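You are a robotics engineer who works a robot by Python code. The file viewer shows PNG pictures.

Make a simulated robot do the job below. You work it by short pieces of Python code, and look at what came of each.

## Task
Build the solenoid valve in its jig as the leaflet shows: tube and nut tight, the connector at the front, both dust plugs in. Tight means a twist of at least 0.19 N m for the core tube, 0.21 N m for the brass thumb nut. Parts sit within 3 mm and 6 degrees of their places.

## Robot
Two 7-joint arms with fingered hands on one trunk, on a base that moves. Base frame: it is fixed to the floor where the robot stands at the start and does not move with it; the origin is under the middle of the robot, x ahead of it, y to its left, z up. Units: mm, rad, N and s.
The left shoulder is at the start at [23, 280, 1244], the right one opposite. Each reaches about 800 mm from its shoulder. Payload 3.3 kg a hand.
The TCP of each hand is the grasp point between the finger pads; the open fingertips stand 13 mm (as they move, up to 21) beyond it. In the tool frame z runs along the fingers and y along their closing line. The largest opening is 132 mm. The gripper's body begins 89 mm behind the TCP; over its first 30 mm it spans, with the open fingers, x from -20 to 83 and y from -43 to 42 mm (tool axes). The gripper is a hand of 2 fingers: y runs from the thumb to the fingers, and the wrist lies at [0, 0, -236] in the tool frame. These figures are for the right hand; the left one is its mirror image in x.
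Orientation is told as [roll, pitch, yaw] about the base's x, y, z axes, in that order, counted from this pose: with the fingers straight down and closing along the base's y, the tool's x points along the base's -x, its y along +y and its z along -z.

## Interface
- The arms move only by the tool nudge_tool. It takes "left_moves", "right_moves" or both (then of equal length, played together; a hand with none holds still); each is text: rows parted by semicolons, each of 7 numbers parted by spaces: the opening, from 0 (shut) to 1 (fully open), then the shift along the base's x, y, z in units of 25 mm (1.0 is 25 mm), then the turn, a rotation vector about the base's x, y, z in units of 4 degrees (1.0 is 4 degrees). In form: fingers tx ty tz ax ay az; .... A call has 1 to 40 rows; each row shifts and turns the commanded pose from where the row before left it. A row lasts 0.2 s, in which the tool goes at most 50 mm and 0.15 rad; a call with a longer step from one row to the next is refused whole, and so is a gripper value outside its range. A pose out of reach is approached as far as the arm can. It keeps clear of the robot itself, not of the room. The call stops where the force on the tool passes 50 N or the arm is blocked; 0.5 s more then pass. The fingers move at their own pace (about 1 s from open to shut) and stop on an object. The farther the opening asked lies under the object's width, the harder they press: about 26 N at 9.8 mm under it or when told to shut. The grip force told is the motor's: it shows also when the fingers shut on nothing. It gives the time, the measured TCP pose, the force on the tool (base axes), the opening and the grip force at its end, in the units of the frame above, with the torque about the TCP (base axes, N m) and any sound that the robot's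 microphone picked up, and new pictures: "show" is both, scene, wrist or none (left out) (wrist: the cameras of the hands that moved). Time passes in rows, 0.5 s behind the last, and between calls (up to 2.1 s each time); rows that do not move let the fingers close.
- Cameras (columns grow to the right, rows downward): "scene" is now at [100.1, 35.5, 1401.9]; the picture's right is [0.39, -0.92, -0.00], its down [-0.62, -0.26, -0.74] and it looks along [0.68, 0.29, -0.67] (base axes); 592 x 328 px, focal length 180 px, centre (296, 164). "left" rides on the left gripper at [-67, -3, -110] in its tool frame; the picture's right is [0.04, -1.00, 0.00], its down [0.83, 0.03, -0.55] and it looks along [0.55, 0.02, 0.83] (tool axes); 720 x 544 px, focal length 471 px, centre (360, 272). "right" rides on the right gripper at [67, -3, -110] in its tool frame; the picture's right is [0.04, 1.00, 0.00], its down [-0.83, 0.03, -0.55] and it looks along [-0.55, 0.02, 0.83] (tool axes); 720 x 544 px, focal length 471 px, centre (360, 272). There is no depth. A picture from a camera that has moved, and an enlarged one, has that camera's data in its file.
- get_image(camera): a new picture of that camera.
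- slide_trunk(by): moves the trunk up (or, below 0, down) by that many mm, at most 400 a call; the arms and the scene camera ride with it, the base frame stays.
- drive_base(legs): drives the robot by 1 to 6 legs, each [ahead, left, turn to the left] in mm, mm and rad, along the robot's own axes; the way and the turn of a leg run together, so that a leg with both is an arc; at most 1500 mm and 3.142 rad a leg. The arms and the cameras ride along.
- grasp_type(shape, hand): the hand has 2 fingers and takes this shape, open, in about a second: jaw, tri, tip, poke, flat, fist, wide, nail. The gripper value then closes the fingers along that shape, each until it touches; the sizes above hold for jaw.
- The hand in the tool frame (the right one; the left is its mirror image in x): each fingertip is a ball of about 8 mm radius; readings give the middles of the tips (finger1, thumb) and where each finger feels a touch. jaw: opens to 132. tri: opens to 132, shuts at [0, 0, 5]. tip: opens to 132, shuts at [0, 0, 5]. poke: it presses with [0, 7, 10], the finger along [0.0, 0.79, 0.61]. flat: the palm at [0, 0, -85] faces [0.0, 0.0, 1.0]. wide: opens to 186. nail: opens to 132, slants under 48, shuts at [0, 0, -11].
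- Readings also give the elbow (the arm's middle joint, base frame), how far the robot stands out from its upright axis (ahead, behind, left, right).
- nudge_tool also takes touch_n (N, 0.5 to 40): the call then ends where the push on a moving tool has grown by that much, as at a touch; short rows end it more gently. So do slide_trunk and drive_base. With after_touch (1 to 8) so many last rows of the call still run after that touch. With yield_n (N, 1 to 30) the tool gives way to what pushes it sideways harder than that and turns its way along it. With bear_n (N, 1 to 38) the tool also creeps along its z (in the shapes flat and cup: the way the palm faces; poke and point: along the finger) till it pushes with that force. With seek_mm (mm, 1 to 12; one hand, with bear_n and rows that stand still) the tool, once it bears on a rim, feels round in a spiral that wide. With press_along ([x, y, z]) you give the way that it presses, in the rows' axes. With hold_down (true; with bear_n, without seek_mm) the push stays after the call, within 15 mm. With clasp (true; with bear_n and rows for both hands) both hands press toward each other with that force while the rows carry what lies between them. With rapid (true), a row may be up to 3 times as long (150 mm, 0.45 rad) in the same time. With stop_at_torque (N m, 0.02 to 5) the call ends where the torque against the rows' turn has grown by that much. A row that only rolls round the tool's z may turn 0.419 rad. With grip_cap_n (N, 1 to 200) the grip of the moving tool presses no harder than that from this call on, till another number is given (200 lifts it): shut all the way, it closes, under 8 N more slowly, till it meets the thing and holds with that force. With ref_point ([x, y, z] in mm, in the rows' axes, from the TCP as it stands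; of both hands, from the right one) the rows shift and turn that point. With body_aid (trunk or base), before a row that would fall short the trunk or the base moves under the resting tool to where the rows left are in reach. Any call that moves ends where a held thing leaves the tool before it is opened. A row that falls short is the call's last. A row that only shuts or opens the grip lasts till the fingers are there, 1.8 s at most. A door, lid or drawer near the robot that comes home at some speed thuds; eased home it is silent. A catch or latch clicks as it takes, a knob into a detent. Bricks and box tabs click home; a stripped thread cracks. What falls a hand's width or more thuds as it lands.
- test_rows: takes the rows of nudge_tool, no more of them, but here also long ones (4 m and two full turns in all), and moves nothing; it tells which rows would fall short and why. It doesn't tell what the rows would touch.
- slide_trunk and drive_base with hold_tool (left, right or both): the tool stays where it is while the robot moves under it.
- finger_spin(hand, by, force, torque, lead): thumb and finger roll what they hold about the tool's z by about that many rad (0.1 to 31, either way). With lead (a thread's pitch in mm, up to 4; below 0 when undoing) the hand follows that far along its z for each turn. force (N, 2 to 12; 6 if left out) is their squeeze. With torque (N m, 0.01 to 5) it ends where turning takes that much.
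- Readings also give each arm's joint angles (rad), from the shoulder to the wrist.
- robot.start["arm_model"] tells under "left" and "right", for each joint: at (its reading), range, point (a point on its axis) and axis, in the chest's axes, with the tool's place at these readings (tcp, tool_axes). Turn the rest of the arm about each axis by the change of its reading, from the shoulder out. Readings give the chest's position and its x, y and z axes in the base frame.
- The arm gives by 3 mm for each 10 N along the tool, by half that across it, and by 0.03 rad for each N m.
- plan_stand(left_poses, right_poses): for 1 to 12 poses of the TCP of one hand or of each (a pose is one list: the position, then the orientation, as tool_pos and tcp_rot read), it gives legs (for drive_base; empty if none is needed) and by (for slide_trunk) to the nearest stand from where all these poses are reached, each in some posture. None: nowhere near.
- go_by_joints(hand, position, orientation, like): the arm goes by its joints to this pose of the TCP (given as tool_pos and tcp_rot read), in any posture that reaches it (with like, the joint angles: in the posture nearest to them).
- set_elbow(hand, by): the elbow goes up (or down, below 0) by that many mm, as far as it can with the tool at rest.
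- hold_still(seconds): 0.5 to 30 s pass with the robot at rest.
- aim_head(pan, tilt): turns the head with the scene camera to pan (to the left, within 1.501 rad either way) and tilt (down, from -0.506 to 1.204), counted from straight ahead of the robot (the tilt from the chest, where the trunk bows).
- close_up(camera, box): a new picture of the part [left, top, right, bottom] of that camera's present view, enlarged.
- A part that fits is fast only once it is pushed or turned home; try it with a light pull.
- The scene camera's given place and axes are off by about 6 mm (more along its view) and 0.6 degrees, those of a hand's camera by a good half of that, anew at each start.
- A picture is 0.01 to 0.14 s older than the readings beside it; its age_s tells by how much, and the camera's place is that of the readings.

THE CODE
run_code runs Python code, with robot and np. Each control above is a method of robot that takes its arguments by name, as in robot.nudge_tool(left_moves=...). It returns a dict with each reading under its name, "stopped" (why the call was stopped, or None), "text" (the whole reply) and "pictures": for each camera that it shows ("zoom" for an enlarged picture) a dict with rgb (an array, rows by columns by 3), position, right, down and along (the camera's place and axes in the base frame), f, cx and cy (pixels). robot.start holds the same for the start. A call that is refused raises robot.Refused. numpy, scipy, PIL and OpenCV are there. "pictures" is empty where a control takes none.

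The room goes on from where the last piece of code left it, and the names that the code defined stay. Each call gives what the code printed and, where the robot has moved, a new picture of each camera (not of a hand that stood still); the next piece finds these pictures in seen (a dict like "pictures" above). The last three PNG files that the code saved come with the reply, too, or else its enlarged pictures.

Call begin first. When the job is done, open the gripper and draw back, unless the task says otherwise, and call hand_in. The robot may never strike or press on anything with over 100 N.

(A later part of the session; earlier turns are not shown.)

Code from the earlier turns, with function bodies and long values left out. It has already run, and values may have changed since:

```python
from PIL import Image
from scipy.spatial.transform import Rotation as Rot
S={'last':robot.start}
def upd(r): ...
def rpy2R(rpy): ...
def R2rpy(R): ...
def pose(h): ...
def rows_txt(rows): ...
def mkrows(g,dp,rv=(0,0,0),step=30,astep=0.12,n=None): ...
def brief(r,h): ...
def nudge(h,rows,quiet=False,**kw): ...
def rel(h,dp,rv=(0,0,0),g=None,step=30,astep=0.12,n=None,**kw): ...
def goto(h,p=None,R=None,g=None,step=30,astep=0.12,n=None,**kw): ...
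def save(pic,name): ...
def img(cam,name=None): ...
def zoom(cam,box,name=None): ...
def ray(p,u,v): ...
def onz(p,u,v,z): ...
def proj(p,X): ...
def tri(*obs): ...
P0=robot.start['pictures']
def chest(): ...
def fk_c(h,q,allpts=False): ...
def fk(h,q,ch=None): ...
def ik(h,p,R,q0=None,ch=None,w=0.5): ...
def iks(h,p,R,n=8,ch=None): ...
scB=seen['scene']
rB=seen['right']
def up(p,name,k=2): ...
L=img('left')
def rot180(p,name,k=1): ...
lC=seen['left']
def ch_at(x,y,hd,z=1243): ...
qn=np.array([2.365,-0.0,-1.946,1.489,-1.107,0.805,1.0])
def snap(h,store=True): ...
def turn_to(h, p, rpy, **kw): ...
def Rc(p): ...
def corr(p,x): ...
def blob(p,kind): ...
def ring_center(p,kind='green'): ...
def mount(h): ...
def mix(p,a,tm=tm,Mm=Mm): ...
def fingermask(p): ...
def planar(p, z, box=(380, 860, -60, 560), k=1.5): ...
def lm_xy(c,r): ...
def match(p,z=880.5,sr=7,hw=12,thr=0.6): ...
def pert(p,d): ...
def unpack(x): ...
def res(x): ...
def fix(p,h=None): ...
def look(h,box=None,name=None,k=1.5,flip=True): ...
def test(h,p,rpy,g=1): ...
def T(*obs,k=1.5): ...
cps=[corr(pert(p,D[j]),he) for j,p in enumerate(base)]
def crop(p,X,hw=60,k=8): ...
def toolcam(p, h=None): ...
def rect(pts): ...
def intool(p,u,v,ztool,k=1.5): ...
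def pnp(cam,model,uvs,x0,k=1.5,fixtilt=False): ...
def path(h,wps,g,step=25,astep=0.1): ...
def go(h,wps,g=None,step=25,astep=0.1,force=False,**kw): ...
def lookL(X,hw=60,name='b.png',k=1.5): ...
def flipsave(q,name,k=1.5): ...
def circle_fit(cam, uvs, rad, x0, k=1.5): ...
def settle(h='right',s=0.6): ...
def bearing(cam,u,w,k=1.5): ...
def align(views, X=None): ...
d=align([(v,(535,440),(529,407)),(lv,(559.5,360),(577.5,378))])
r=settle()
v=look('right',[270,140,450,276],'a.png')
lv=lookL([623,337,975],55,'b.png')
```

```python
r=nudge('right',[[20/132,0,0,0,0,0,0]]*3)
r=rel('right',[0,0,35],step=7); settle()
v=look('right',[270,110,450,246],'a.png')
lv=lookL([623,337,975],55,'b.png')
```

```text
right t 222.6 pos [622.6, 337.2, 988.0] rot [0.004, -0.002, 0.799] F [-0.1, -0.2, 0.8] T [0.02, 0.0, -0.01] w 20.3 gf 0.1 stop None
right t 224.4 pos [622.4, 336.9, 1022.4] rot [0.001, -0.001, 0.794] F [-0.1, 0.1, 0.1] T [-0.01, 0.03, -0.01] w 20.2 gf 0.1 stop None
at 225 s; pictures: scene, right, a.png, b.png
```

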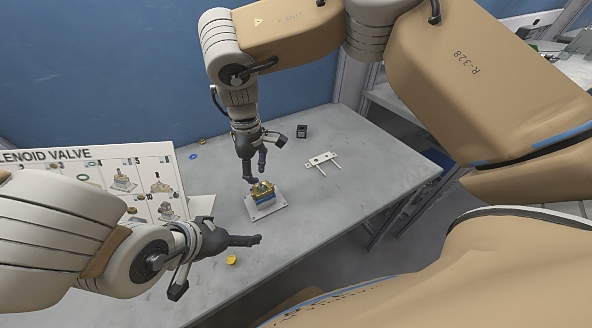

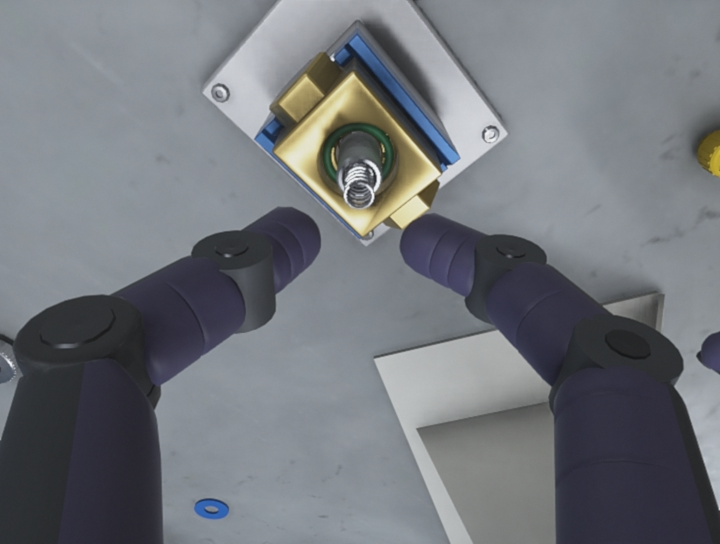

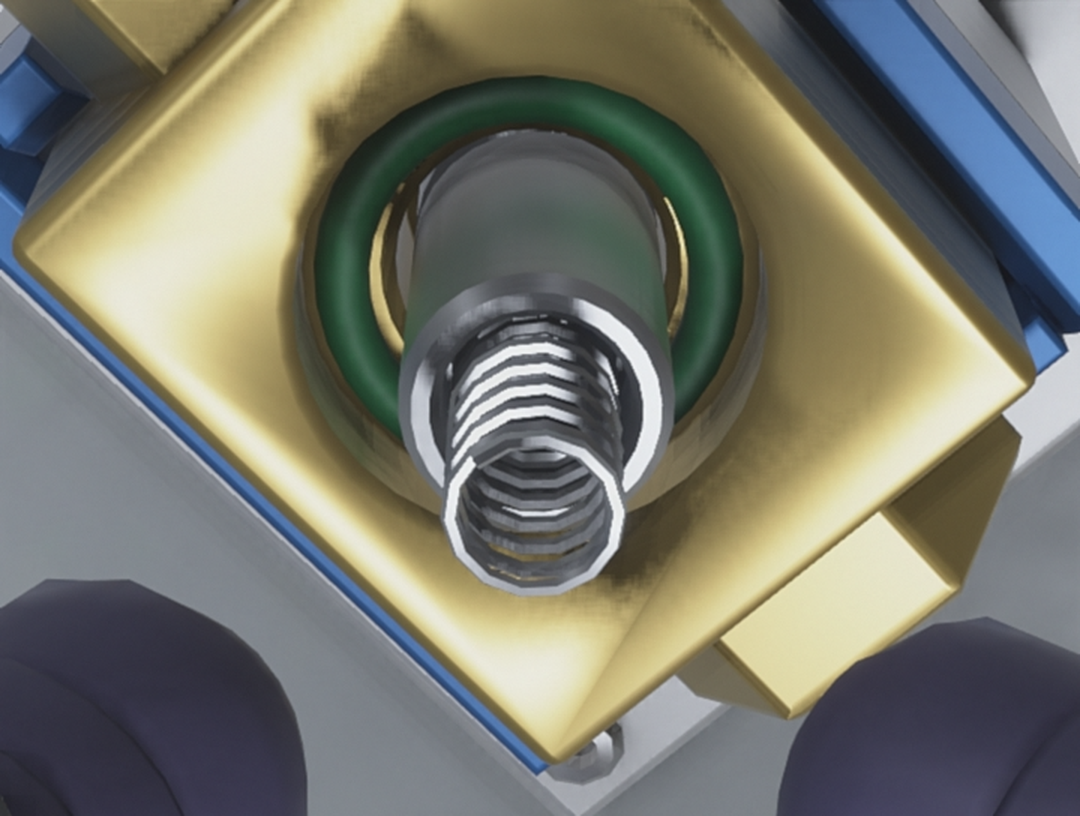

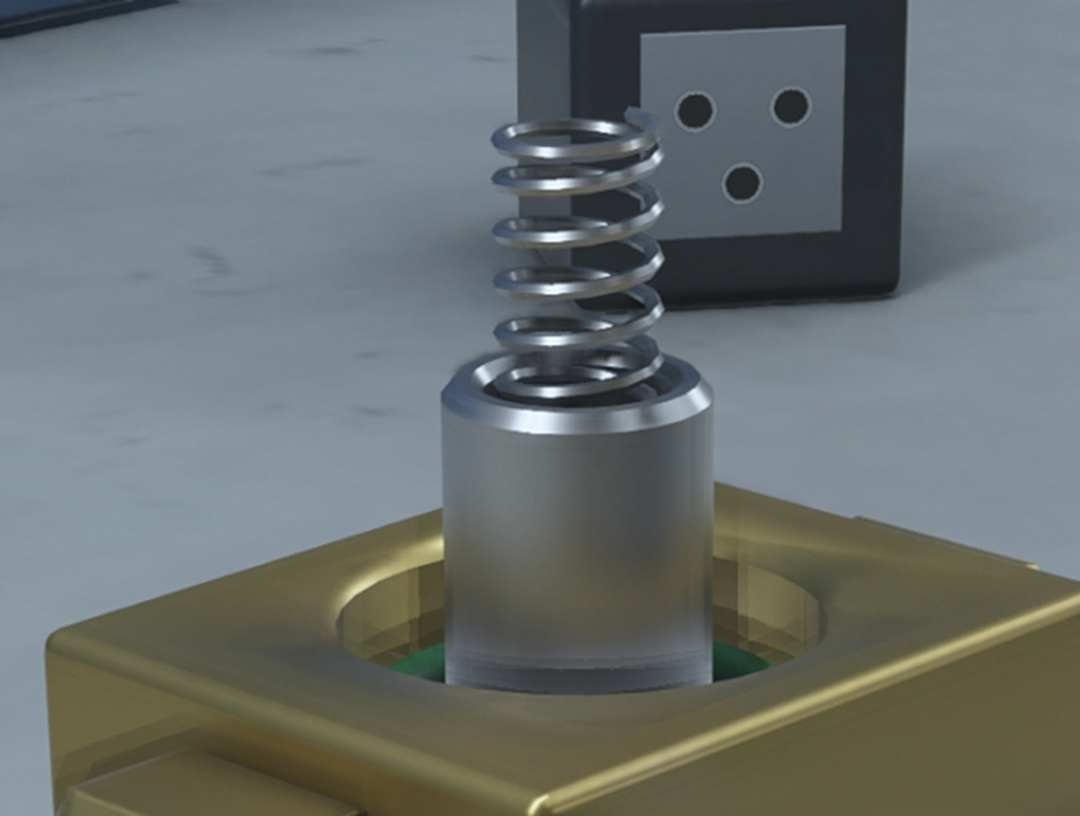

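```python
r=rel('right',[0,0,50],step=15)
r=goto('right',[640,170,1090],rpy2R([0,0,0.0]),g=0.7)
VIEW=([515,440,990],[0,0.52,2.39])
r=go('left',[([520,560,1090],[0,0.15,2.7]),([500,700,1160],[0,0.0,3.1])],g=0.8)
lv=look('left')
r=upd(robot.aim_head(pan=0.9,tilt=1.1)); sc1=r['pictures']['scene']; up(sc1,'a.png')
r=upd(robot.aim_head(pan=-0.3,tilt=0.8))
```

```text
right t 226.2 pos [623.2, 336.2, 1074.4] rot [0.001, -0.003, 0.794] F [-0.4, -0.6, -0.4] T [0.01, 0.02, 0.02] w 20.2 gf 0.1 stop None
right t 228.6 pos [638.7, 170.8, 1087.9] rot [0.004, 0.002, 0.0] F [0.3, -0.2, 0.5] T [-0.04, 0.02, -0.01] w 87.2 gf 0.0 stop None
left t 232.5 pos [499.2, 699.7, 1159.3] rot [0.002, -0.001, 3.096] F [-0.7, 0.4, 0.0] T [0.0, -0.02, 0.01] w 104.8 gf 0.1 stop None
at 236 s; pictures: scene, right, left, a.png
```

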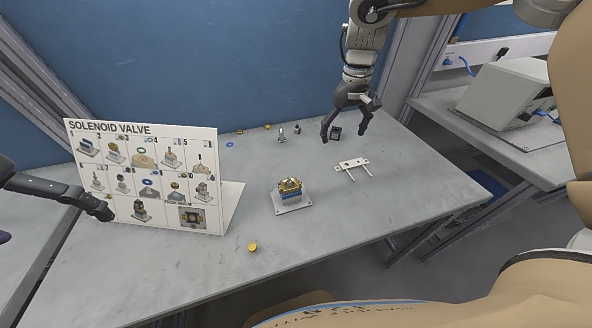

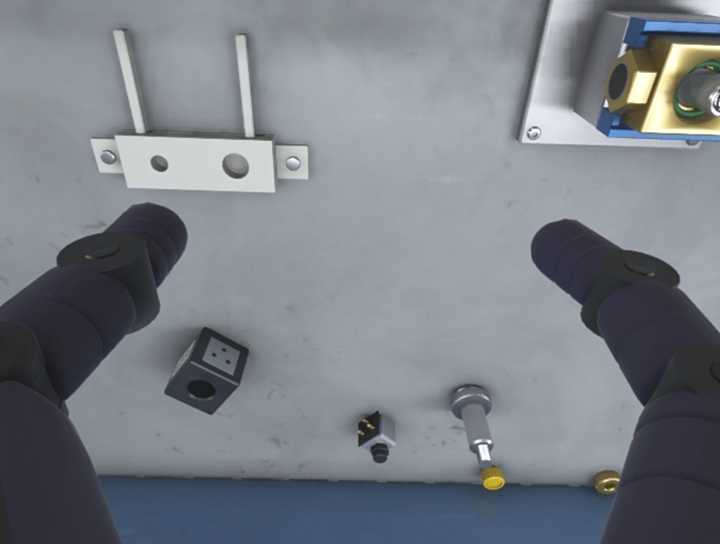

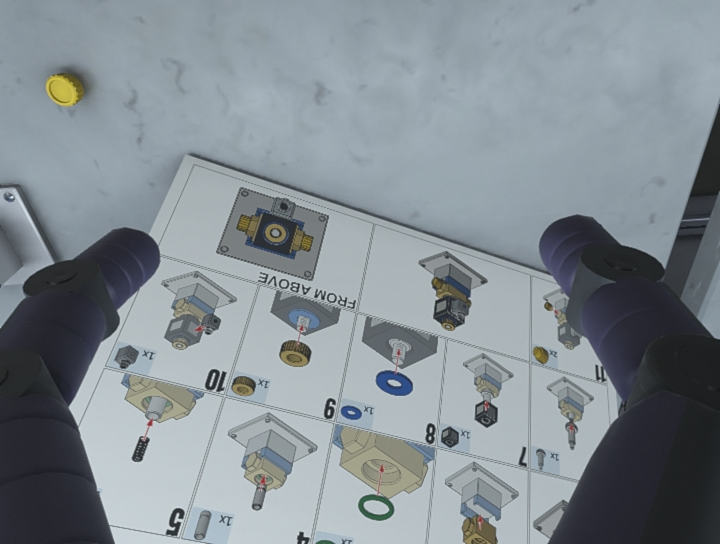

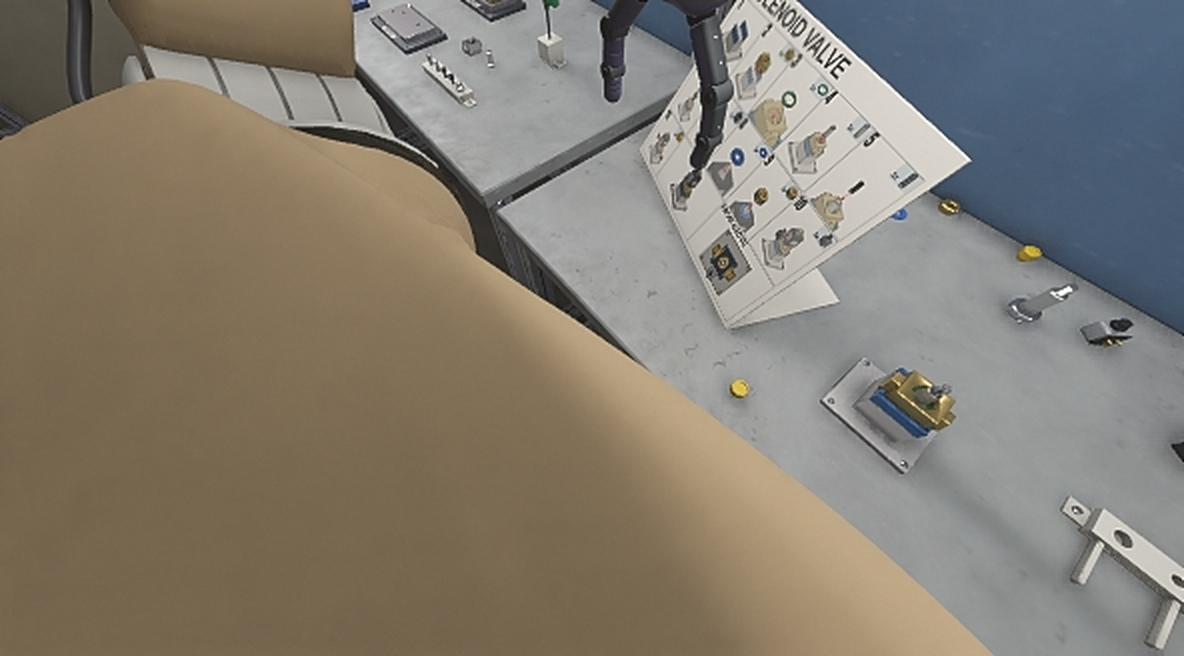

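```python
v=look('right'); sc=img('scene')
for n,(u,w,z) in dict(tube=(471,402,890),conn=(377,435,895),plug=(492,478,895),nut=(608,483,888),coil=(208,368,900),wall=(300,480,880),wall2=(600,486,880)).items(): print(n,onz(v,u,w,z))
print('washer',onz(cps[10],200,521,881))
print('left end',onz(lv,700,170,880),onz(sc,17,328,880),onz(sc,80,208,880))
print('leaflet TR',tri((sc,216,127),(sc1,971/2,160/2),(L,171,362),(scB,305,96)))
print('leaflet TL',tri((sc,63,119),(L,540,376),(scB,244,72)))
print('leaflet BR',onz(sc,224,236,880),'foot',onz(sc,245,183,880))
print('left foot',onz(lC,530,40,50),onz(lC,575,30,50),'right foot',onz(rB,222,48,50),onz(P0['right'],250,42,50))
def stands(p,rpy,cands,h='right'):
    for st in cands:
        q,e,mg=ik(h,np.array(p,float),rpy2R(rpy),qn,ch_at(*st)); print(st,q,round(e,1),round(mg,2))
stands([935,290,930],[0,0,0.8],[(270,380,0.7),(280,400,0.8),(280,420,0.9),(250,420,1.0)])
stands([935,290,1080],[0,0,0.8],[(270,380,0.7),(280,400,0.8),(280,420,0.9),(250,420,1.0)])
```

```text
tube [922.105 290.37  890.   ]
conn [968.428 203.387 895.   ]
plug [1035.191  332.104  895.   ]
nut [1049.615  467.185  888.   ]
coil [877.587  49.878 900.   ]
wall [1071.446  122.752  880.   ]
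wall2 [1068.162  467.707  880.   ]
washer [977.943 520.929 881.   ]
left end [610.311 986.331 880.   ] [489.54  963.135 880.   ] [791.232 977.996 880.   ]
leaflet TR (array([ 698.399,  485.301, 1147.987]), [3.59, 7.98, 5.4, 0.86])
leaflet TL (array([ 867.632,  863.424, 1144.283]), [6.29, 6.52, 1.34])
leaflet BR [562.549 541.425 880.   ] foot [738.153 463.62  880.   ]
left foot [456.425 932.509  50.   ] [ 443.975 1034.948   50.   ] right foot [ 435.908 -261.17    50.   ] [ 440.499 -255.785   50.   ]
(270, 380, 0.7) [ 1.816  0.754 -2.223  0.98  -1.244  0.409  0.139] 0.0 0.22
(280, 400, 0.8) [ 1.918  1.076 -2.188  1.283 -1.304  0.238  0.19 ] 0.0 0.16
(280, 420, 0.9) [ 1.965  1.36  -2.098  1.401 -1.431  0.102  0.128] 0.0 0.03
(250, 420, 1.0) [ 2.16   1.472 -2.269  1.272 -1.466  0.087 -0.015] 0.0 0.0
(270, 380, 0.7) [ 2.177  0.569 -2.566  0.852 -1.442  0.78  -0.018] 0.0 0.0
(280, 400, 0.8) [ 2.431  0.891 -2.566  1.247 -1.466  0.543  0.132] 6.3 0.0
(280, 420, 0.9) [ 2.469  1.092 -2.566  1.291 -1.466  0.386  0.137] 59.7 0.0
(250, 420, 1.0) [ 2.368  1.157 -2.566  0.973 -1.466  0.376 -0.103] 88.1 0.0
at 236 s; pictures: none, as the robot has not moved
```

```python
def base():
    return np.array(S['last']['robot x, y, heading'],float)
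def drive_to(x,y,hd,**kw):
    b=base(); d=Rot.from_euler('z',-b[2]).apply([x-b[0],y-b[1],0])
    legs=[]
    if np.hypot(d[0],d[1])>3: legs.append([float(d[0]),float(d[1]),0])
    if abs(hd-b[2])>0.004: legs.append([0,0,float(hd-b[2])])
    r=upd(robot.drive_base(legs=legs,**kw)); print('base',r['robot x, y, heading'],r['stopped'],'L',r['left_tool_pos'],'R',r['right_tool_pos'],r['right_tcp_rot'])
    return r
r=go('right',[([510,-50,1060],[0,0,0])],g=0.6)
if r:
    r=drive_to(200,380,0.7)
    r=drive_to(265,380,base()[2],touch_n=10)
    print(r['text'])
```

```text
NOT MOVED: right hand would fall short: row 11 (row 11: joint 3, 5 at its end (1 is at the shoulder); short by 18.0 mm and 0.0 rad; another posture of the arm reaches the last pose; with body_aid the robot looks for a place from which the rows are in reach)
right fingertips at the last pose, as now bent (base frame): [[509.0, 2.0, 1053.0], [509.0, -106.0, 1055.0]]
at 236 s; pictures: scene
```

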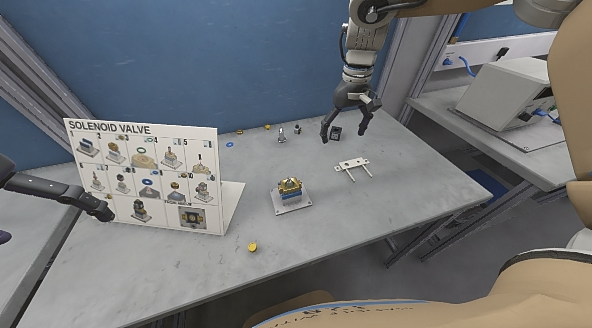

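```python
r=go('right',[([535,-10,1045],[0,0,0])],g=0.6)
if r:
    r=drive_to(200,380,0.7)
    r=drive_to(265,380,base()[2],touch_n=10)
    print(r['text'])
```

```text
right t 238.5 pos [533.7, -10.2, 1043.1] rot [0.001, -0.001, 0.002] F [-0.1, -0.6, 0.0] T [-0.02, -0.01, 0.01] w 79.1 gf 0.0 stop None
base [200.7, 378.1, 0.703] None L [255.3, 774.2, 1160.9] R [739.1, 254.5, 1043.5] [-0.005, 0.003, 0.705]
base [262.1, 381.2, 0.702] None L [321.1, 776.7, 1160.0] R [804.7, 256.7, 1043.3] [-0.003, 0.003, 0.705]
time: 243.0
left_tool_pos: [321.1, 776.7, 1160.0]
left_tcp_rot: [0.0, 0.001, -2.482]
left_ft_force: [-0.2, 0.2, -0.3]
left_wrist_torque: [-0.01, -0.01, 0.01]
left_gripper_width: 104.8
left_gripper_force: 0.1
left_shape: jaw
left_fingertips: [[-0.2, 61.3, 5.8], [0.4, -61.2, 5.3]]
left_joint angles: [2.67, 0.639, -2.051, 2.112, -1.344, 0.827, 1.312]
left_elbow: [97.9, 807.2, 1454.2]
right_tool_pos: [804.7, 256.7, 1043.3]
right_tcp_rot: [-0.003, 0.003, 0.705]
right_ft_force: [0.2, -0.7, 0.1]
right_wrist_torque: [0.01, 0.04, 0.01]
right_gripper_width: 79.1
right_gripper_force: 0.0
right_shape: tip
right_fingertips: [[0.8, 46.2, 5.7], [-0.6, -47.6, 4.4]]
right_joint angles: [2.536, 1.028, -2.442, 1.916, -1.419, 0.403, 0.714]
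right_elbow: [706.6, 73.4, 1363.0]
trunk travel left (down, up): [-522.0, 239.0]
robot x, y, heading: [262.1, 381.2, 0.702]
stands out: [382.0, 301.0, 502.0, 598.0]
chest position: [270.5, 384.0, 1240.2]
chest axes: [[0.7625, 0.6467, -0.0188], [-0.6468, 0.7626, 0.0015], [0.0153, 0.011, 0.9998]]
head pan, tilt: [-0.3, 0.799]
at 243 s; pictures: scene, right, left
```

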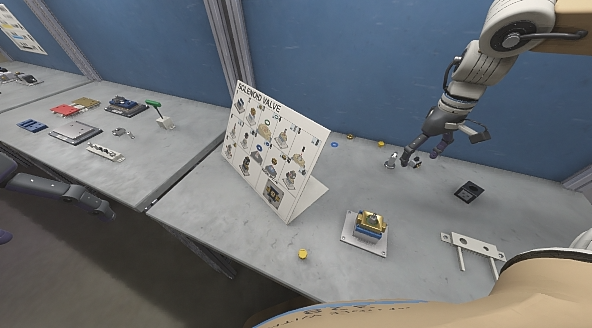

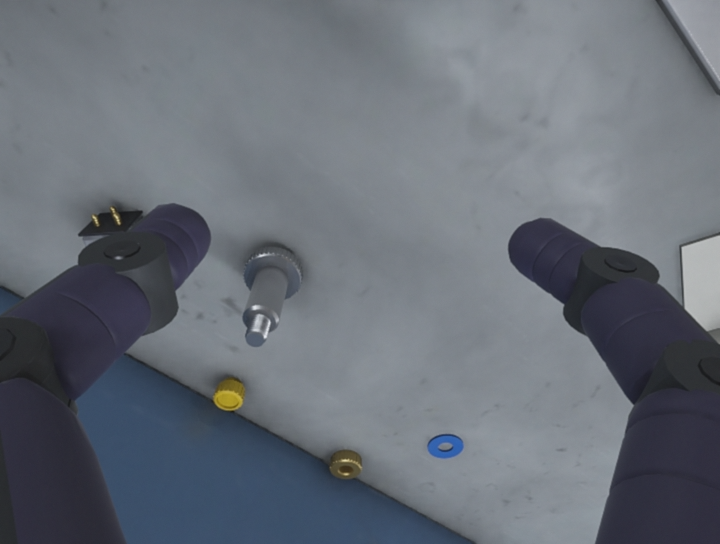

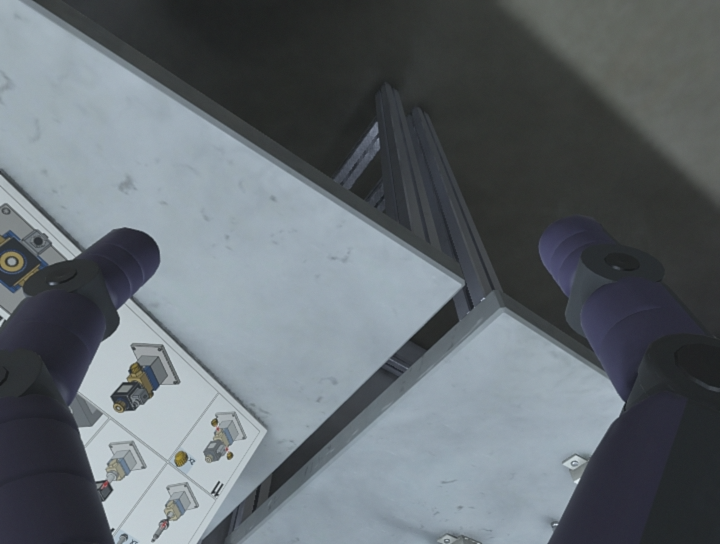

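```python
def zoomat(h,X,hw,name,k=1.5):
    p=look(h); c=proj(p,X); return look(h,[c[0]-hw,c[1]-hw*0.755,c[0]+hw,c[1]+hw*0.755],name,k)
r=go('right',[([830,210,1000],[0,-0.15,0.7])],g=0.8); settle()
f1=look('right'); t1=zoomat('right',[922,290,920],110,'a.png')
r=go('right',[([850,330,1010],[0,-0.15,-0.4])],g=0.8); settle()
f2=look('right'); t2=zoomat('right',[922,290,920],110,'b.png')
Image.fromarray(f1['rgb']).save('c.png')
```

```text
right t 244.1 pos [829.8, 210.2, 1000.2] rot [-0.001, -0.149, 0.702] F [0.7, 0.6, -0.5] T [-0.01, -0.03, -0.02] w 103.3 gf 0.1 stop None
right t 247.6 pos [850.0, 329.9, 1008.3] rot [-0.002, -0.153, -0.403] F [0.6, 0.6, 1.3] T [0.03, -0.01, 0.01] w 103.3 gf 0.1 stop None
at 248 s; pictures: scene, right, a.png, b.png, c.png
```

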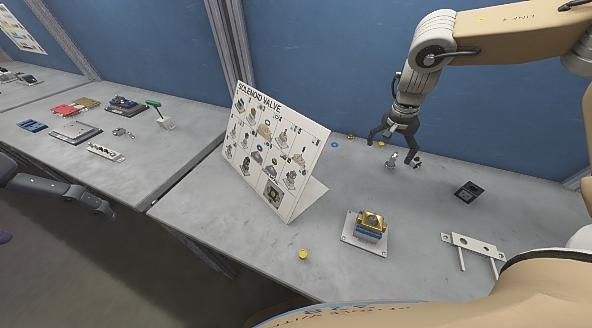

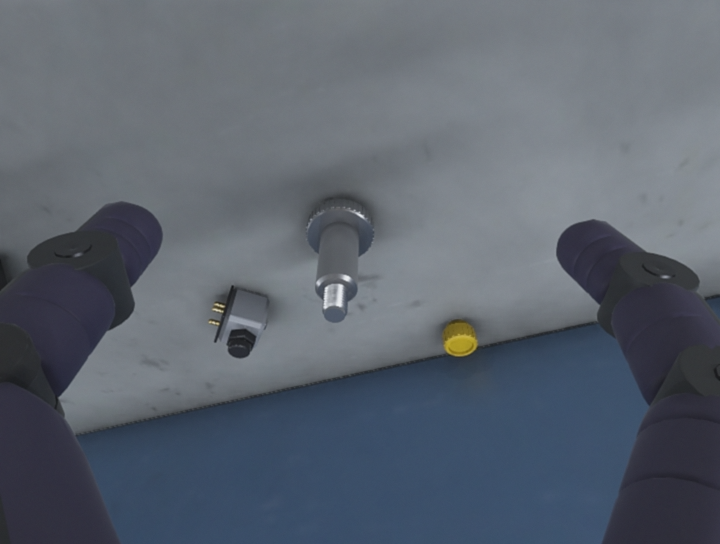

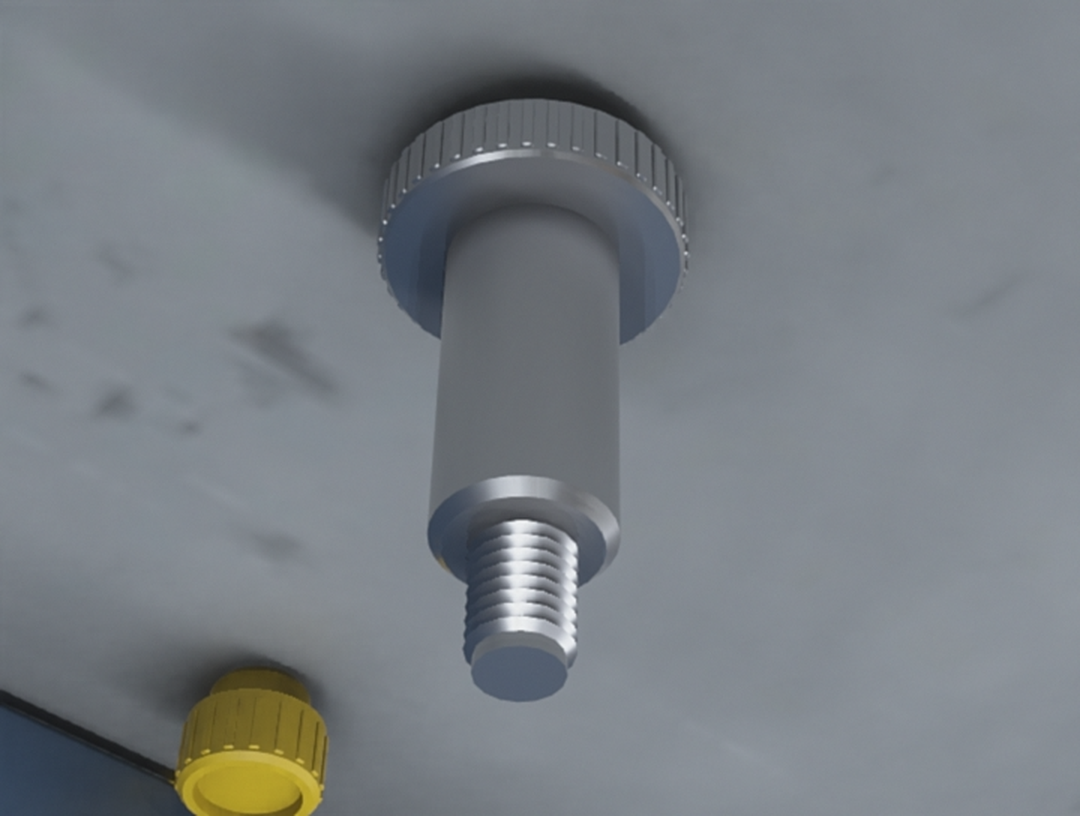

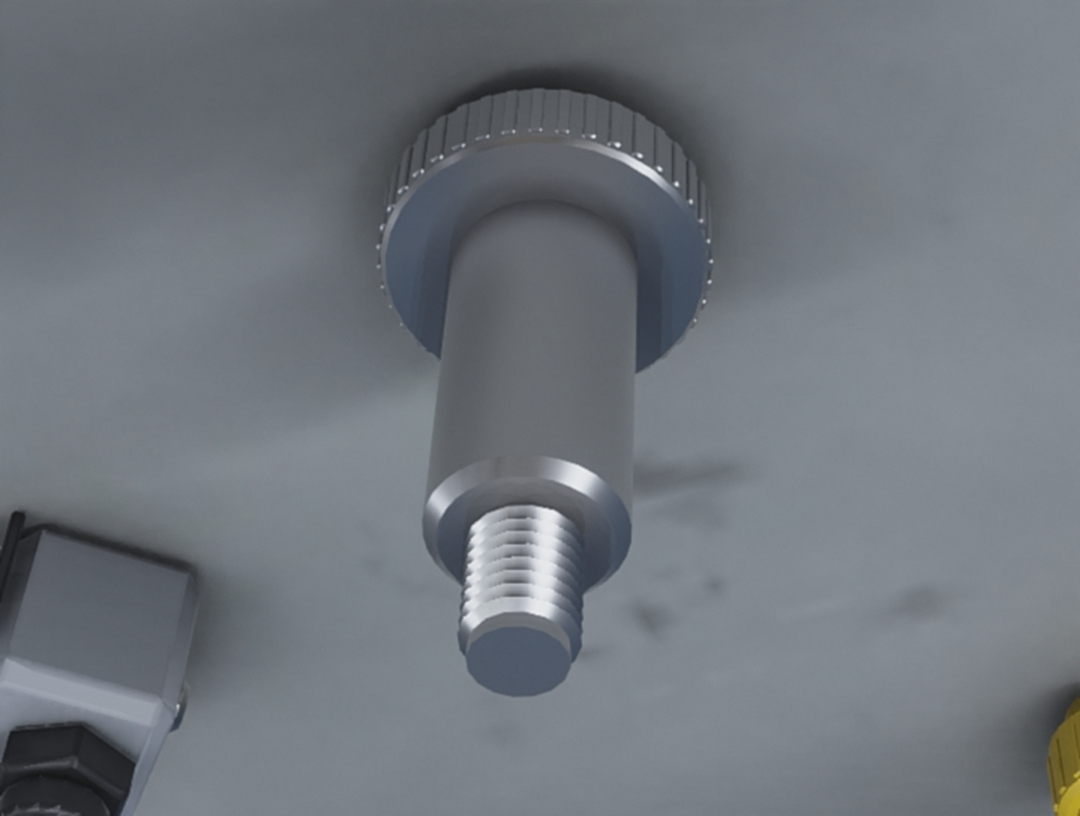

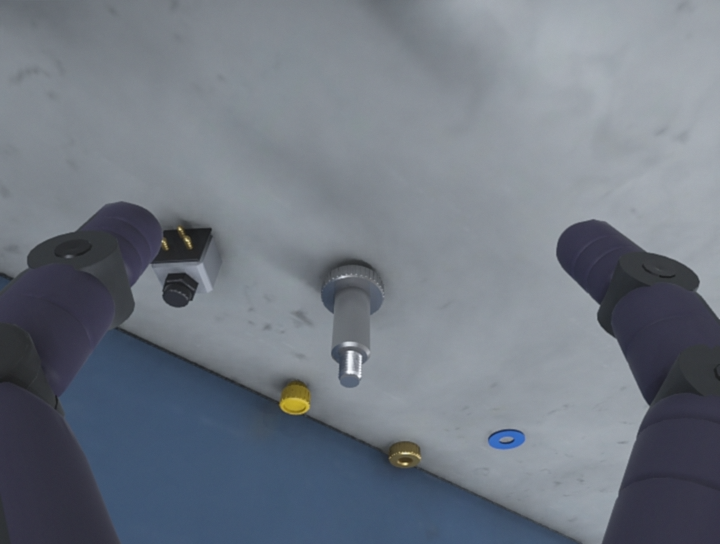

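```python
tt=T((t1,519,672),(t2,518,661)); print('top',tt)
ts=T((t1,524,540),(t2,527,530)); print('shoulder',ts)
tcz=T((t1,533,255),(t2,545,260)); print('collar',tcz)
def onaxis(cam,u,w,xy,k=1.5):
    # height and radius of a picture point that lies in the vertical plane through the axis, square to the view
    o,d=ray(cam,u/k,w/k); n=np.r_[np.array(xy)[:2]-o[:2],0]; n/=np.linalg.norm(n); t=((np.r_[xy[:2],0]-o)@n)/(d@n); X=o+t*d
    return round(X[2],1),round(float(np.cross(n,X-np.r_[xy[:2],0])[2]),1)
ax=tt[0][:2]
print([onaxis(t2,*a,ax) for a in [(378,260),(712,262),(423,525),(632,532),(459,635),(583,640)]])
def nearside(cam,u,w,xy,rad,k=1.5):
    o,d=ray(cam,u/k,w/k); n=np.r_[np.array(xy)[:2]-o[:2],0]; n/=np.linalg.norm(n); t=((np.r_[xy[:2],0]-o)@n-rad)/(d@n); return round((o+t*d)[2],1)
print('collar',nearside(t2,545,88,ax,19),nearside(t2,545,135,ax,19),'shaft',nearside(t2,543,201,ax,11),nearside(t2,528,457,ax,11),'thread',[nearside(t1,522,w,ax,5.8) for w in (519,533,547,560,574,588,602,615)])
print('plug',tri((f1,295,405),(f2,461,345)),'conn gland',tri((f1,176,296),(f2,239,350)))
print('nut',onz(f1,405,459,892),'washer',onz(f1,506,439,882))
```

```text
top (array([923.081, 288.771, 955.219]), [0.4, 0.4])
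shoulder (array([922.938, 288.894, 937.891]), [0.63, 0.63])
collar (array([922.865, 288.881, 893.892]), [0.77, 0.77])
[(np.float64(894.6), -19.2), (np.float64(890.4), 19.1), (np.float64(937.1), -10.6), (np.float64(936.1), 10.5), (np.float64(951.8), -5.9), (np.float64(951.4), 6.0)]
collar 885.6 894.7 shaft 895.9 937.9 thread [np.float64(940.3), np.float64(942.1), np.float64(944.0), np.float64(945.7), np.float64(947.5), np.float64(949.3), np.float64(951.1), np.float64(952.7)]
plug (array([1036.73 ,  332.307,  898.208]), [0.36, 0.36]) conn gland (array([967.721, 203.374, 919.709]), [0.36, 0.36])
nut [1047.32  464.53  892.  ] washer [972.269 517.133 882.   ]
at 248 s; pictures: none, as the robot has not moved
```

```python
r=go('right',[([923,288.8,990],[0,0,0.0])],g=44/132); settle()
r=go('right',[([923,288.8,945],[0,0,0.0])],step=10,touch_n=3); r=settle(); brief(r,'right'); print(r['right_joint angles'])
v=look('right',[240,140,480,321],'a.png')
```

```text
right t 249.9 pos [923.7, 288.4, 990.0] rot [0.004, 0.005, 0.001] F [-0.4, -0.9, -0.7] T [0.02, 0.01, 0.03] w 42.6 gf 0.2 stop None
right t 252.7 pos [922.0, 289.5, 946.0] rot [0.003, 0.005, 0.001] F [0.1, 0.1, -0.6] T [-0.01, 0.01, -0.02] w 43.4 gf 0.1 stop None
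right t 253.3 pos [922.0, 289.6, 946.2] rot [0.003, 0.003, 0.001] F [-0.2, -0.7, -0.6] T [0.01, 0.0, 0.0] w 43.4 gf 0.1 stop None
[1.948, 0.787, -2.347, 1.131, -1.199, 0.445, 1.033]
at 253 s; pictures: scene, right, a.png
```

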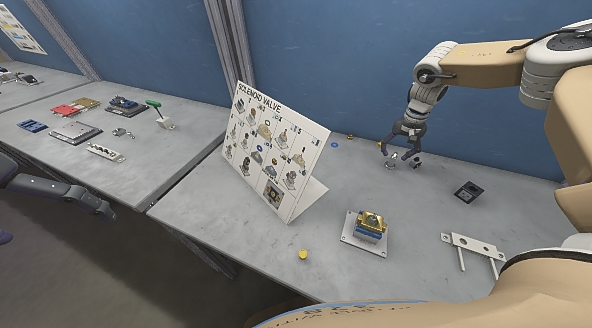

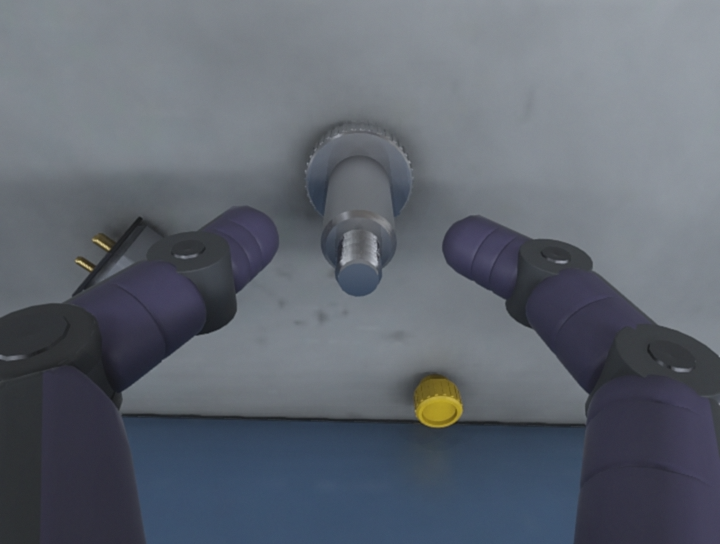

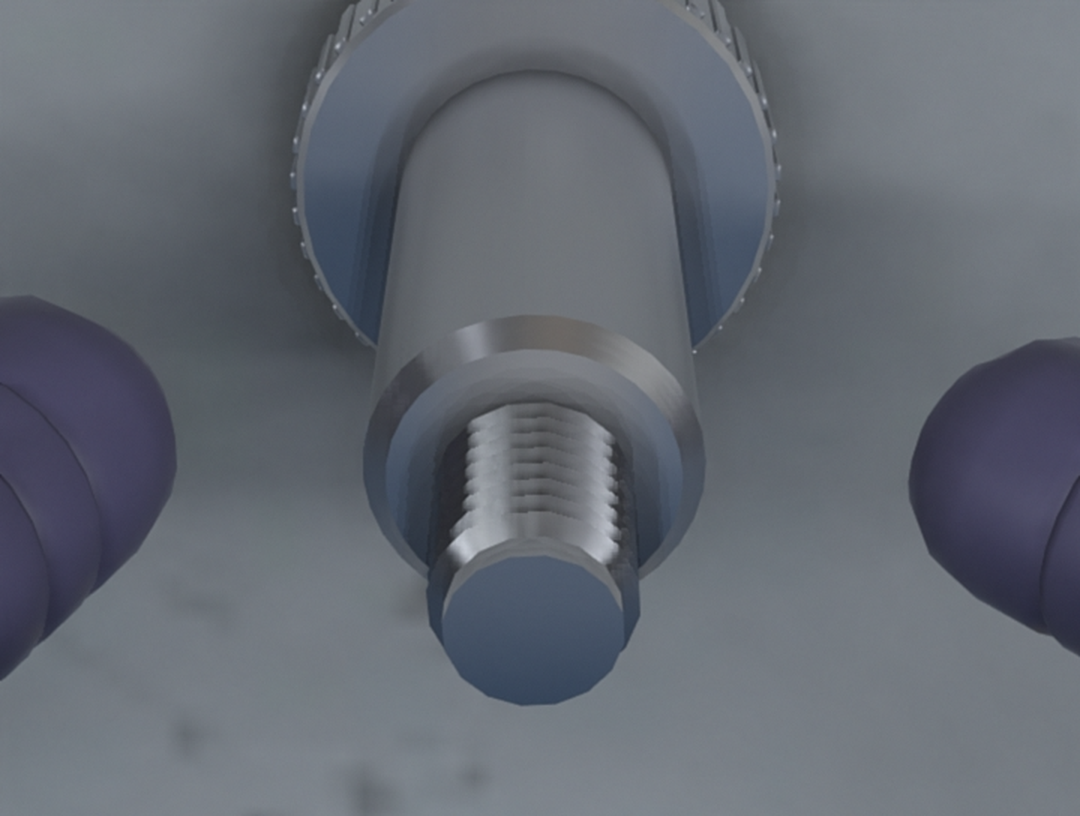

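```python
P,R=pose('right')
a=intool(v,533,630,946-955.2); b=intool(v,536,190,946-895.3); print(a,b)
d=R@np.r_[((a+b)/2-[0,-0.5,0])[:2],0]; print(d)
r=rel('right',[d[0],d[1],-23],step=5,touch_n=3); r=settle(); brief(r,'right')
v=look('right',[240,160,480,341],'a.png')
```

```text
[-2.264 -1.091 -9.2  ] [-1.44  -1.225 50.7  ]
[ 1.853 -0.656 -0.008]
right t 254.7 pos [923.8, 289.4, 922.1] rot [0.003, 0.005, -0.001] F [0.2, -0.5, -0.6] T [0.01, 0.03, -0.02] w 43.4 gf 0.1 stop None
right t 255.3 pos [923.6, 290.7, 921.4] rot [0.003, 0.003, 0.001] F [0.1, -1.0, -0.3] T [0.0, -0.03, 0.01] w 43.4 gf 0.1 stop None
at 255 s; pictures: scene, right, a.png
```

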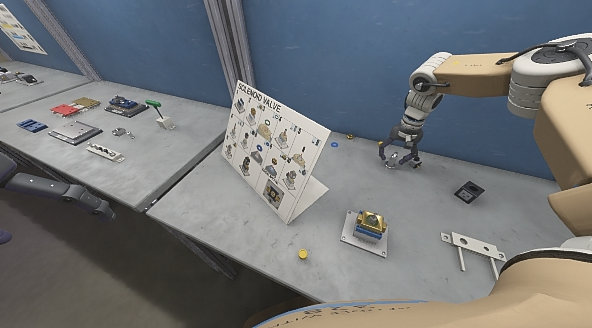

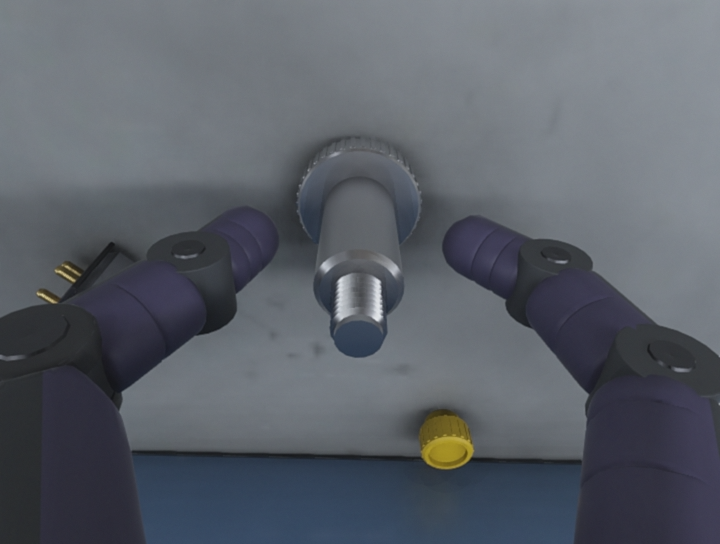

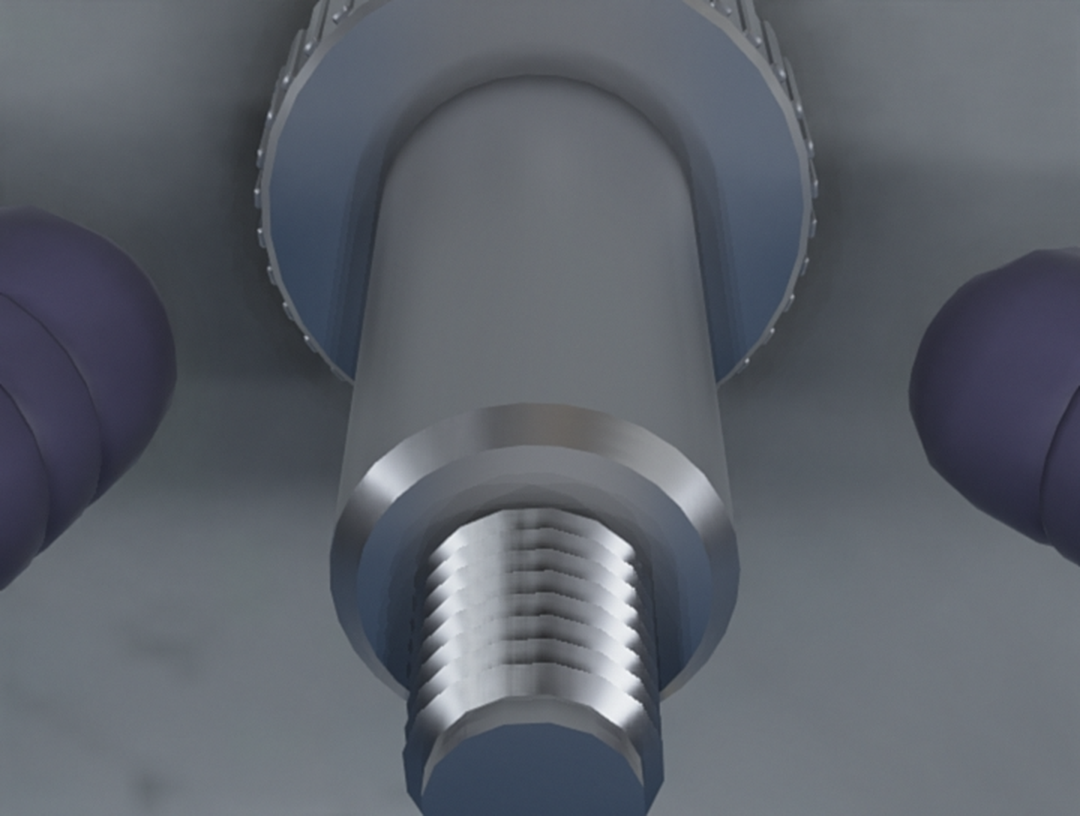

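```python
print(intool(v,537,75,922-895.3)-[10.5,0,0], intool(v,535,402,922-937.4)-[10.5,0,0])
print(circle_fit(toolcam(v),[(537,75),(385,180),(690,190)],10.5,[0,0,26]), circle_fit(toolcam(v),[(535,402),(330,560),(740,570)],10.5,[0,0,-15]))
r=nudge('right',[[0,0,0,0,0,0,0]]*3,grip_cap_n=14); r=settle(); print(r['right_fingertips'],r.get('right_touch'),r['right_mean force'])
r=rel('right',[0,0,25],step=5); r=settle(); print(r['right_fingertips'],r.get('right_touch'),r['right_mean force'])
v=look('right',[240,160,480,341],'a.png')
```

```text
[-0.095 -1.56  26.7  ] [ -0.169  -1.486 -15.4  ]
(array([ 1.462, -1.207, 22.891]), np.float64(5.669258840157454e-09)) (array([  1.159,  -1.094, -17.611]), np.float64(2.2325252757582348e-10))
right t 256.8 pos [923.5, 290.7, 921.3] rot [0.003, 0.005, 0.001] F [0.1, 0.3, -1.1] T [-0.01, 0.0, 0.0] w 17.4 gf 14.0 stop None
[[0.3, 15.3, 5.1], [-1.0, -16.1, 3.4]] [[-0.2, 10.0, 5.3], [0.2, -10.8, 4.9]] [0.04, 0.05, -0.15]
right t 258.8 pos [924.6, 290.0, 946.9] rot [0.003, 0.005, -0.001] F [-0.6, 0.0, -2.2] T [-0.01, 0.03, -0.01] w 17.8 gf 14.2 stop None
[[0.3, 15.3, 5.1], [-1.0, -16.1, 3.4]] [[-1.2, 9.5, 4.7], [-0.5, -10.3, 5.1]] [0.0, 0.13, -1.32]
at 259 s; pictures: scene, right, a.png
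```

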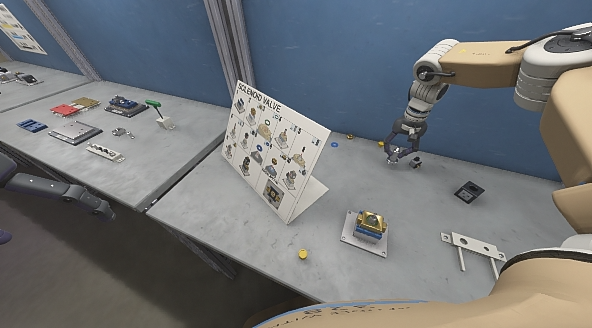

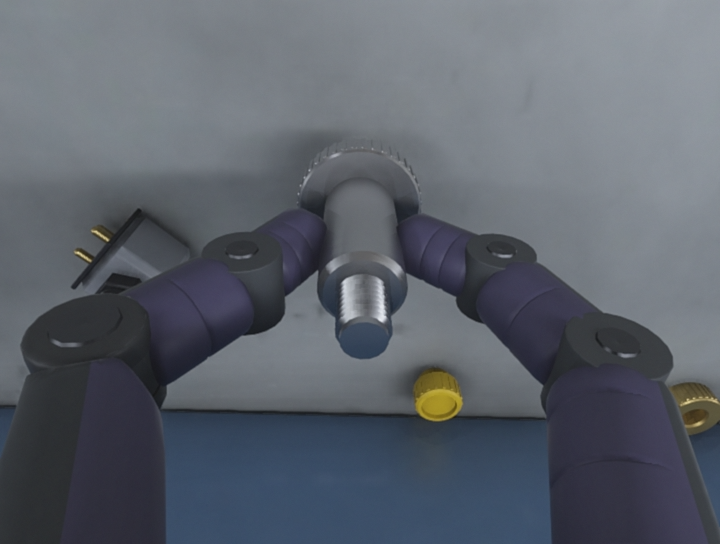

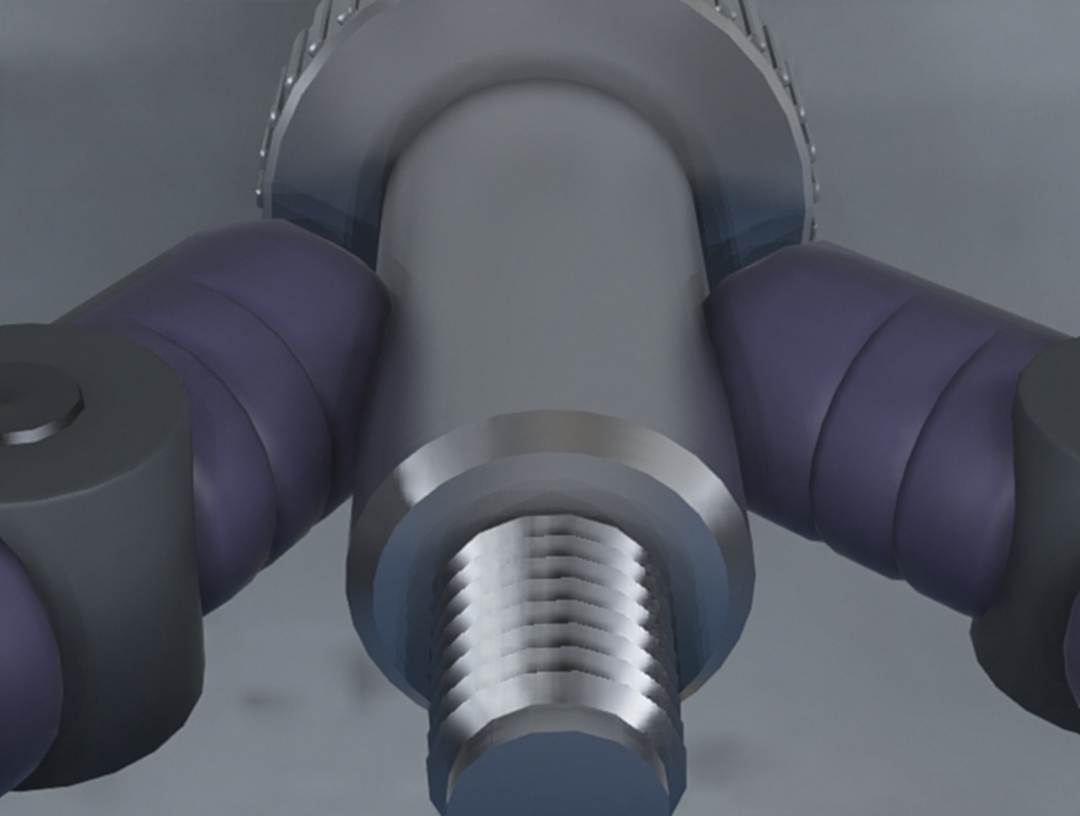

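```python
r=go('right',[([900,285,1010],[0,0,0.0]),([810,262,1045],[0,0,0.5])],step=14,astep=0.07)
r=drive_to(200,380,base()[2])
r=upd(robot.drive_base(legs=[[0,0,float(-base()[2])]])); 
r=drive_to(200,434,0); print(r['right_gripper_width'])
r=go('left',[([520,560,1090],[0,0.15,2.7]),VIEW],g=0.8)
r=go('right',[([600,200,1060],[0,0,0.4]),([623.3,336.5,1050],[0,0,0.8])],step=15,astep=0.07); settle()
v=look('right',[240,100,480,281],'a.png')
lv=lookL([623,337,1000],110,'b.png')
```

```text
right t 262.4 pos [811.0, 259.3, 1046.5] rot [-0.004, -0.013, 0.5] F [-0.6, -0.3, -2.6] T [-0.01, 0.01, 0.0] w 17.8 gf 13.8 stop None
base [204.8, 376.6, 0.699] None L [257.4, 775.4, 1161.8] R [747.4, 260.5, 1045.0] [-0.004, -0.012, 0.499]
base [202.3, 434.8, -0.002] None L [500.5, 697.3, 1160.5] R [539.2, -12.3, 1045.4] [-0.003, -0.012, -0.208]
17.7
left t 272.0 pos [515.1, 442.6, 990.3] rot [-0.003, 0.521, 2.387] F [0.0, 1.1, -1.2] T [0.02, 0.02, 0.0] w 104.8 gf 0.0 stop None
right t 278.2 pos [623.5, 336.7, 1050.5] rot [-0.004, 0.0, 0.796] F [-0.9, -0.7, -2.0] T [-0.02, 0.01, 0.03] w 16.6 gf 14.0 stop None
at 279 s; pictures: scene, right, left, a.png, b.png
```

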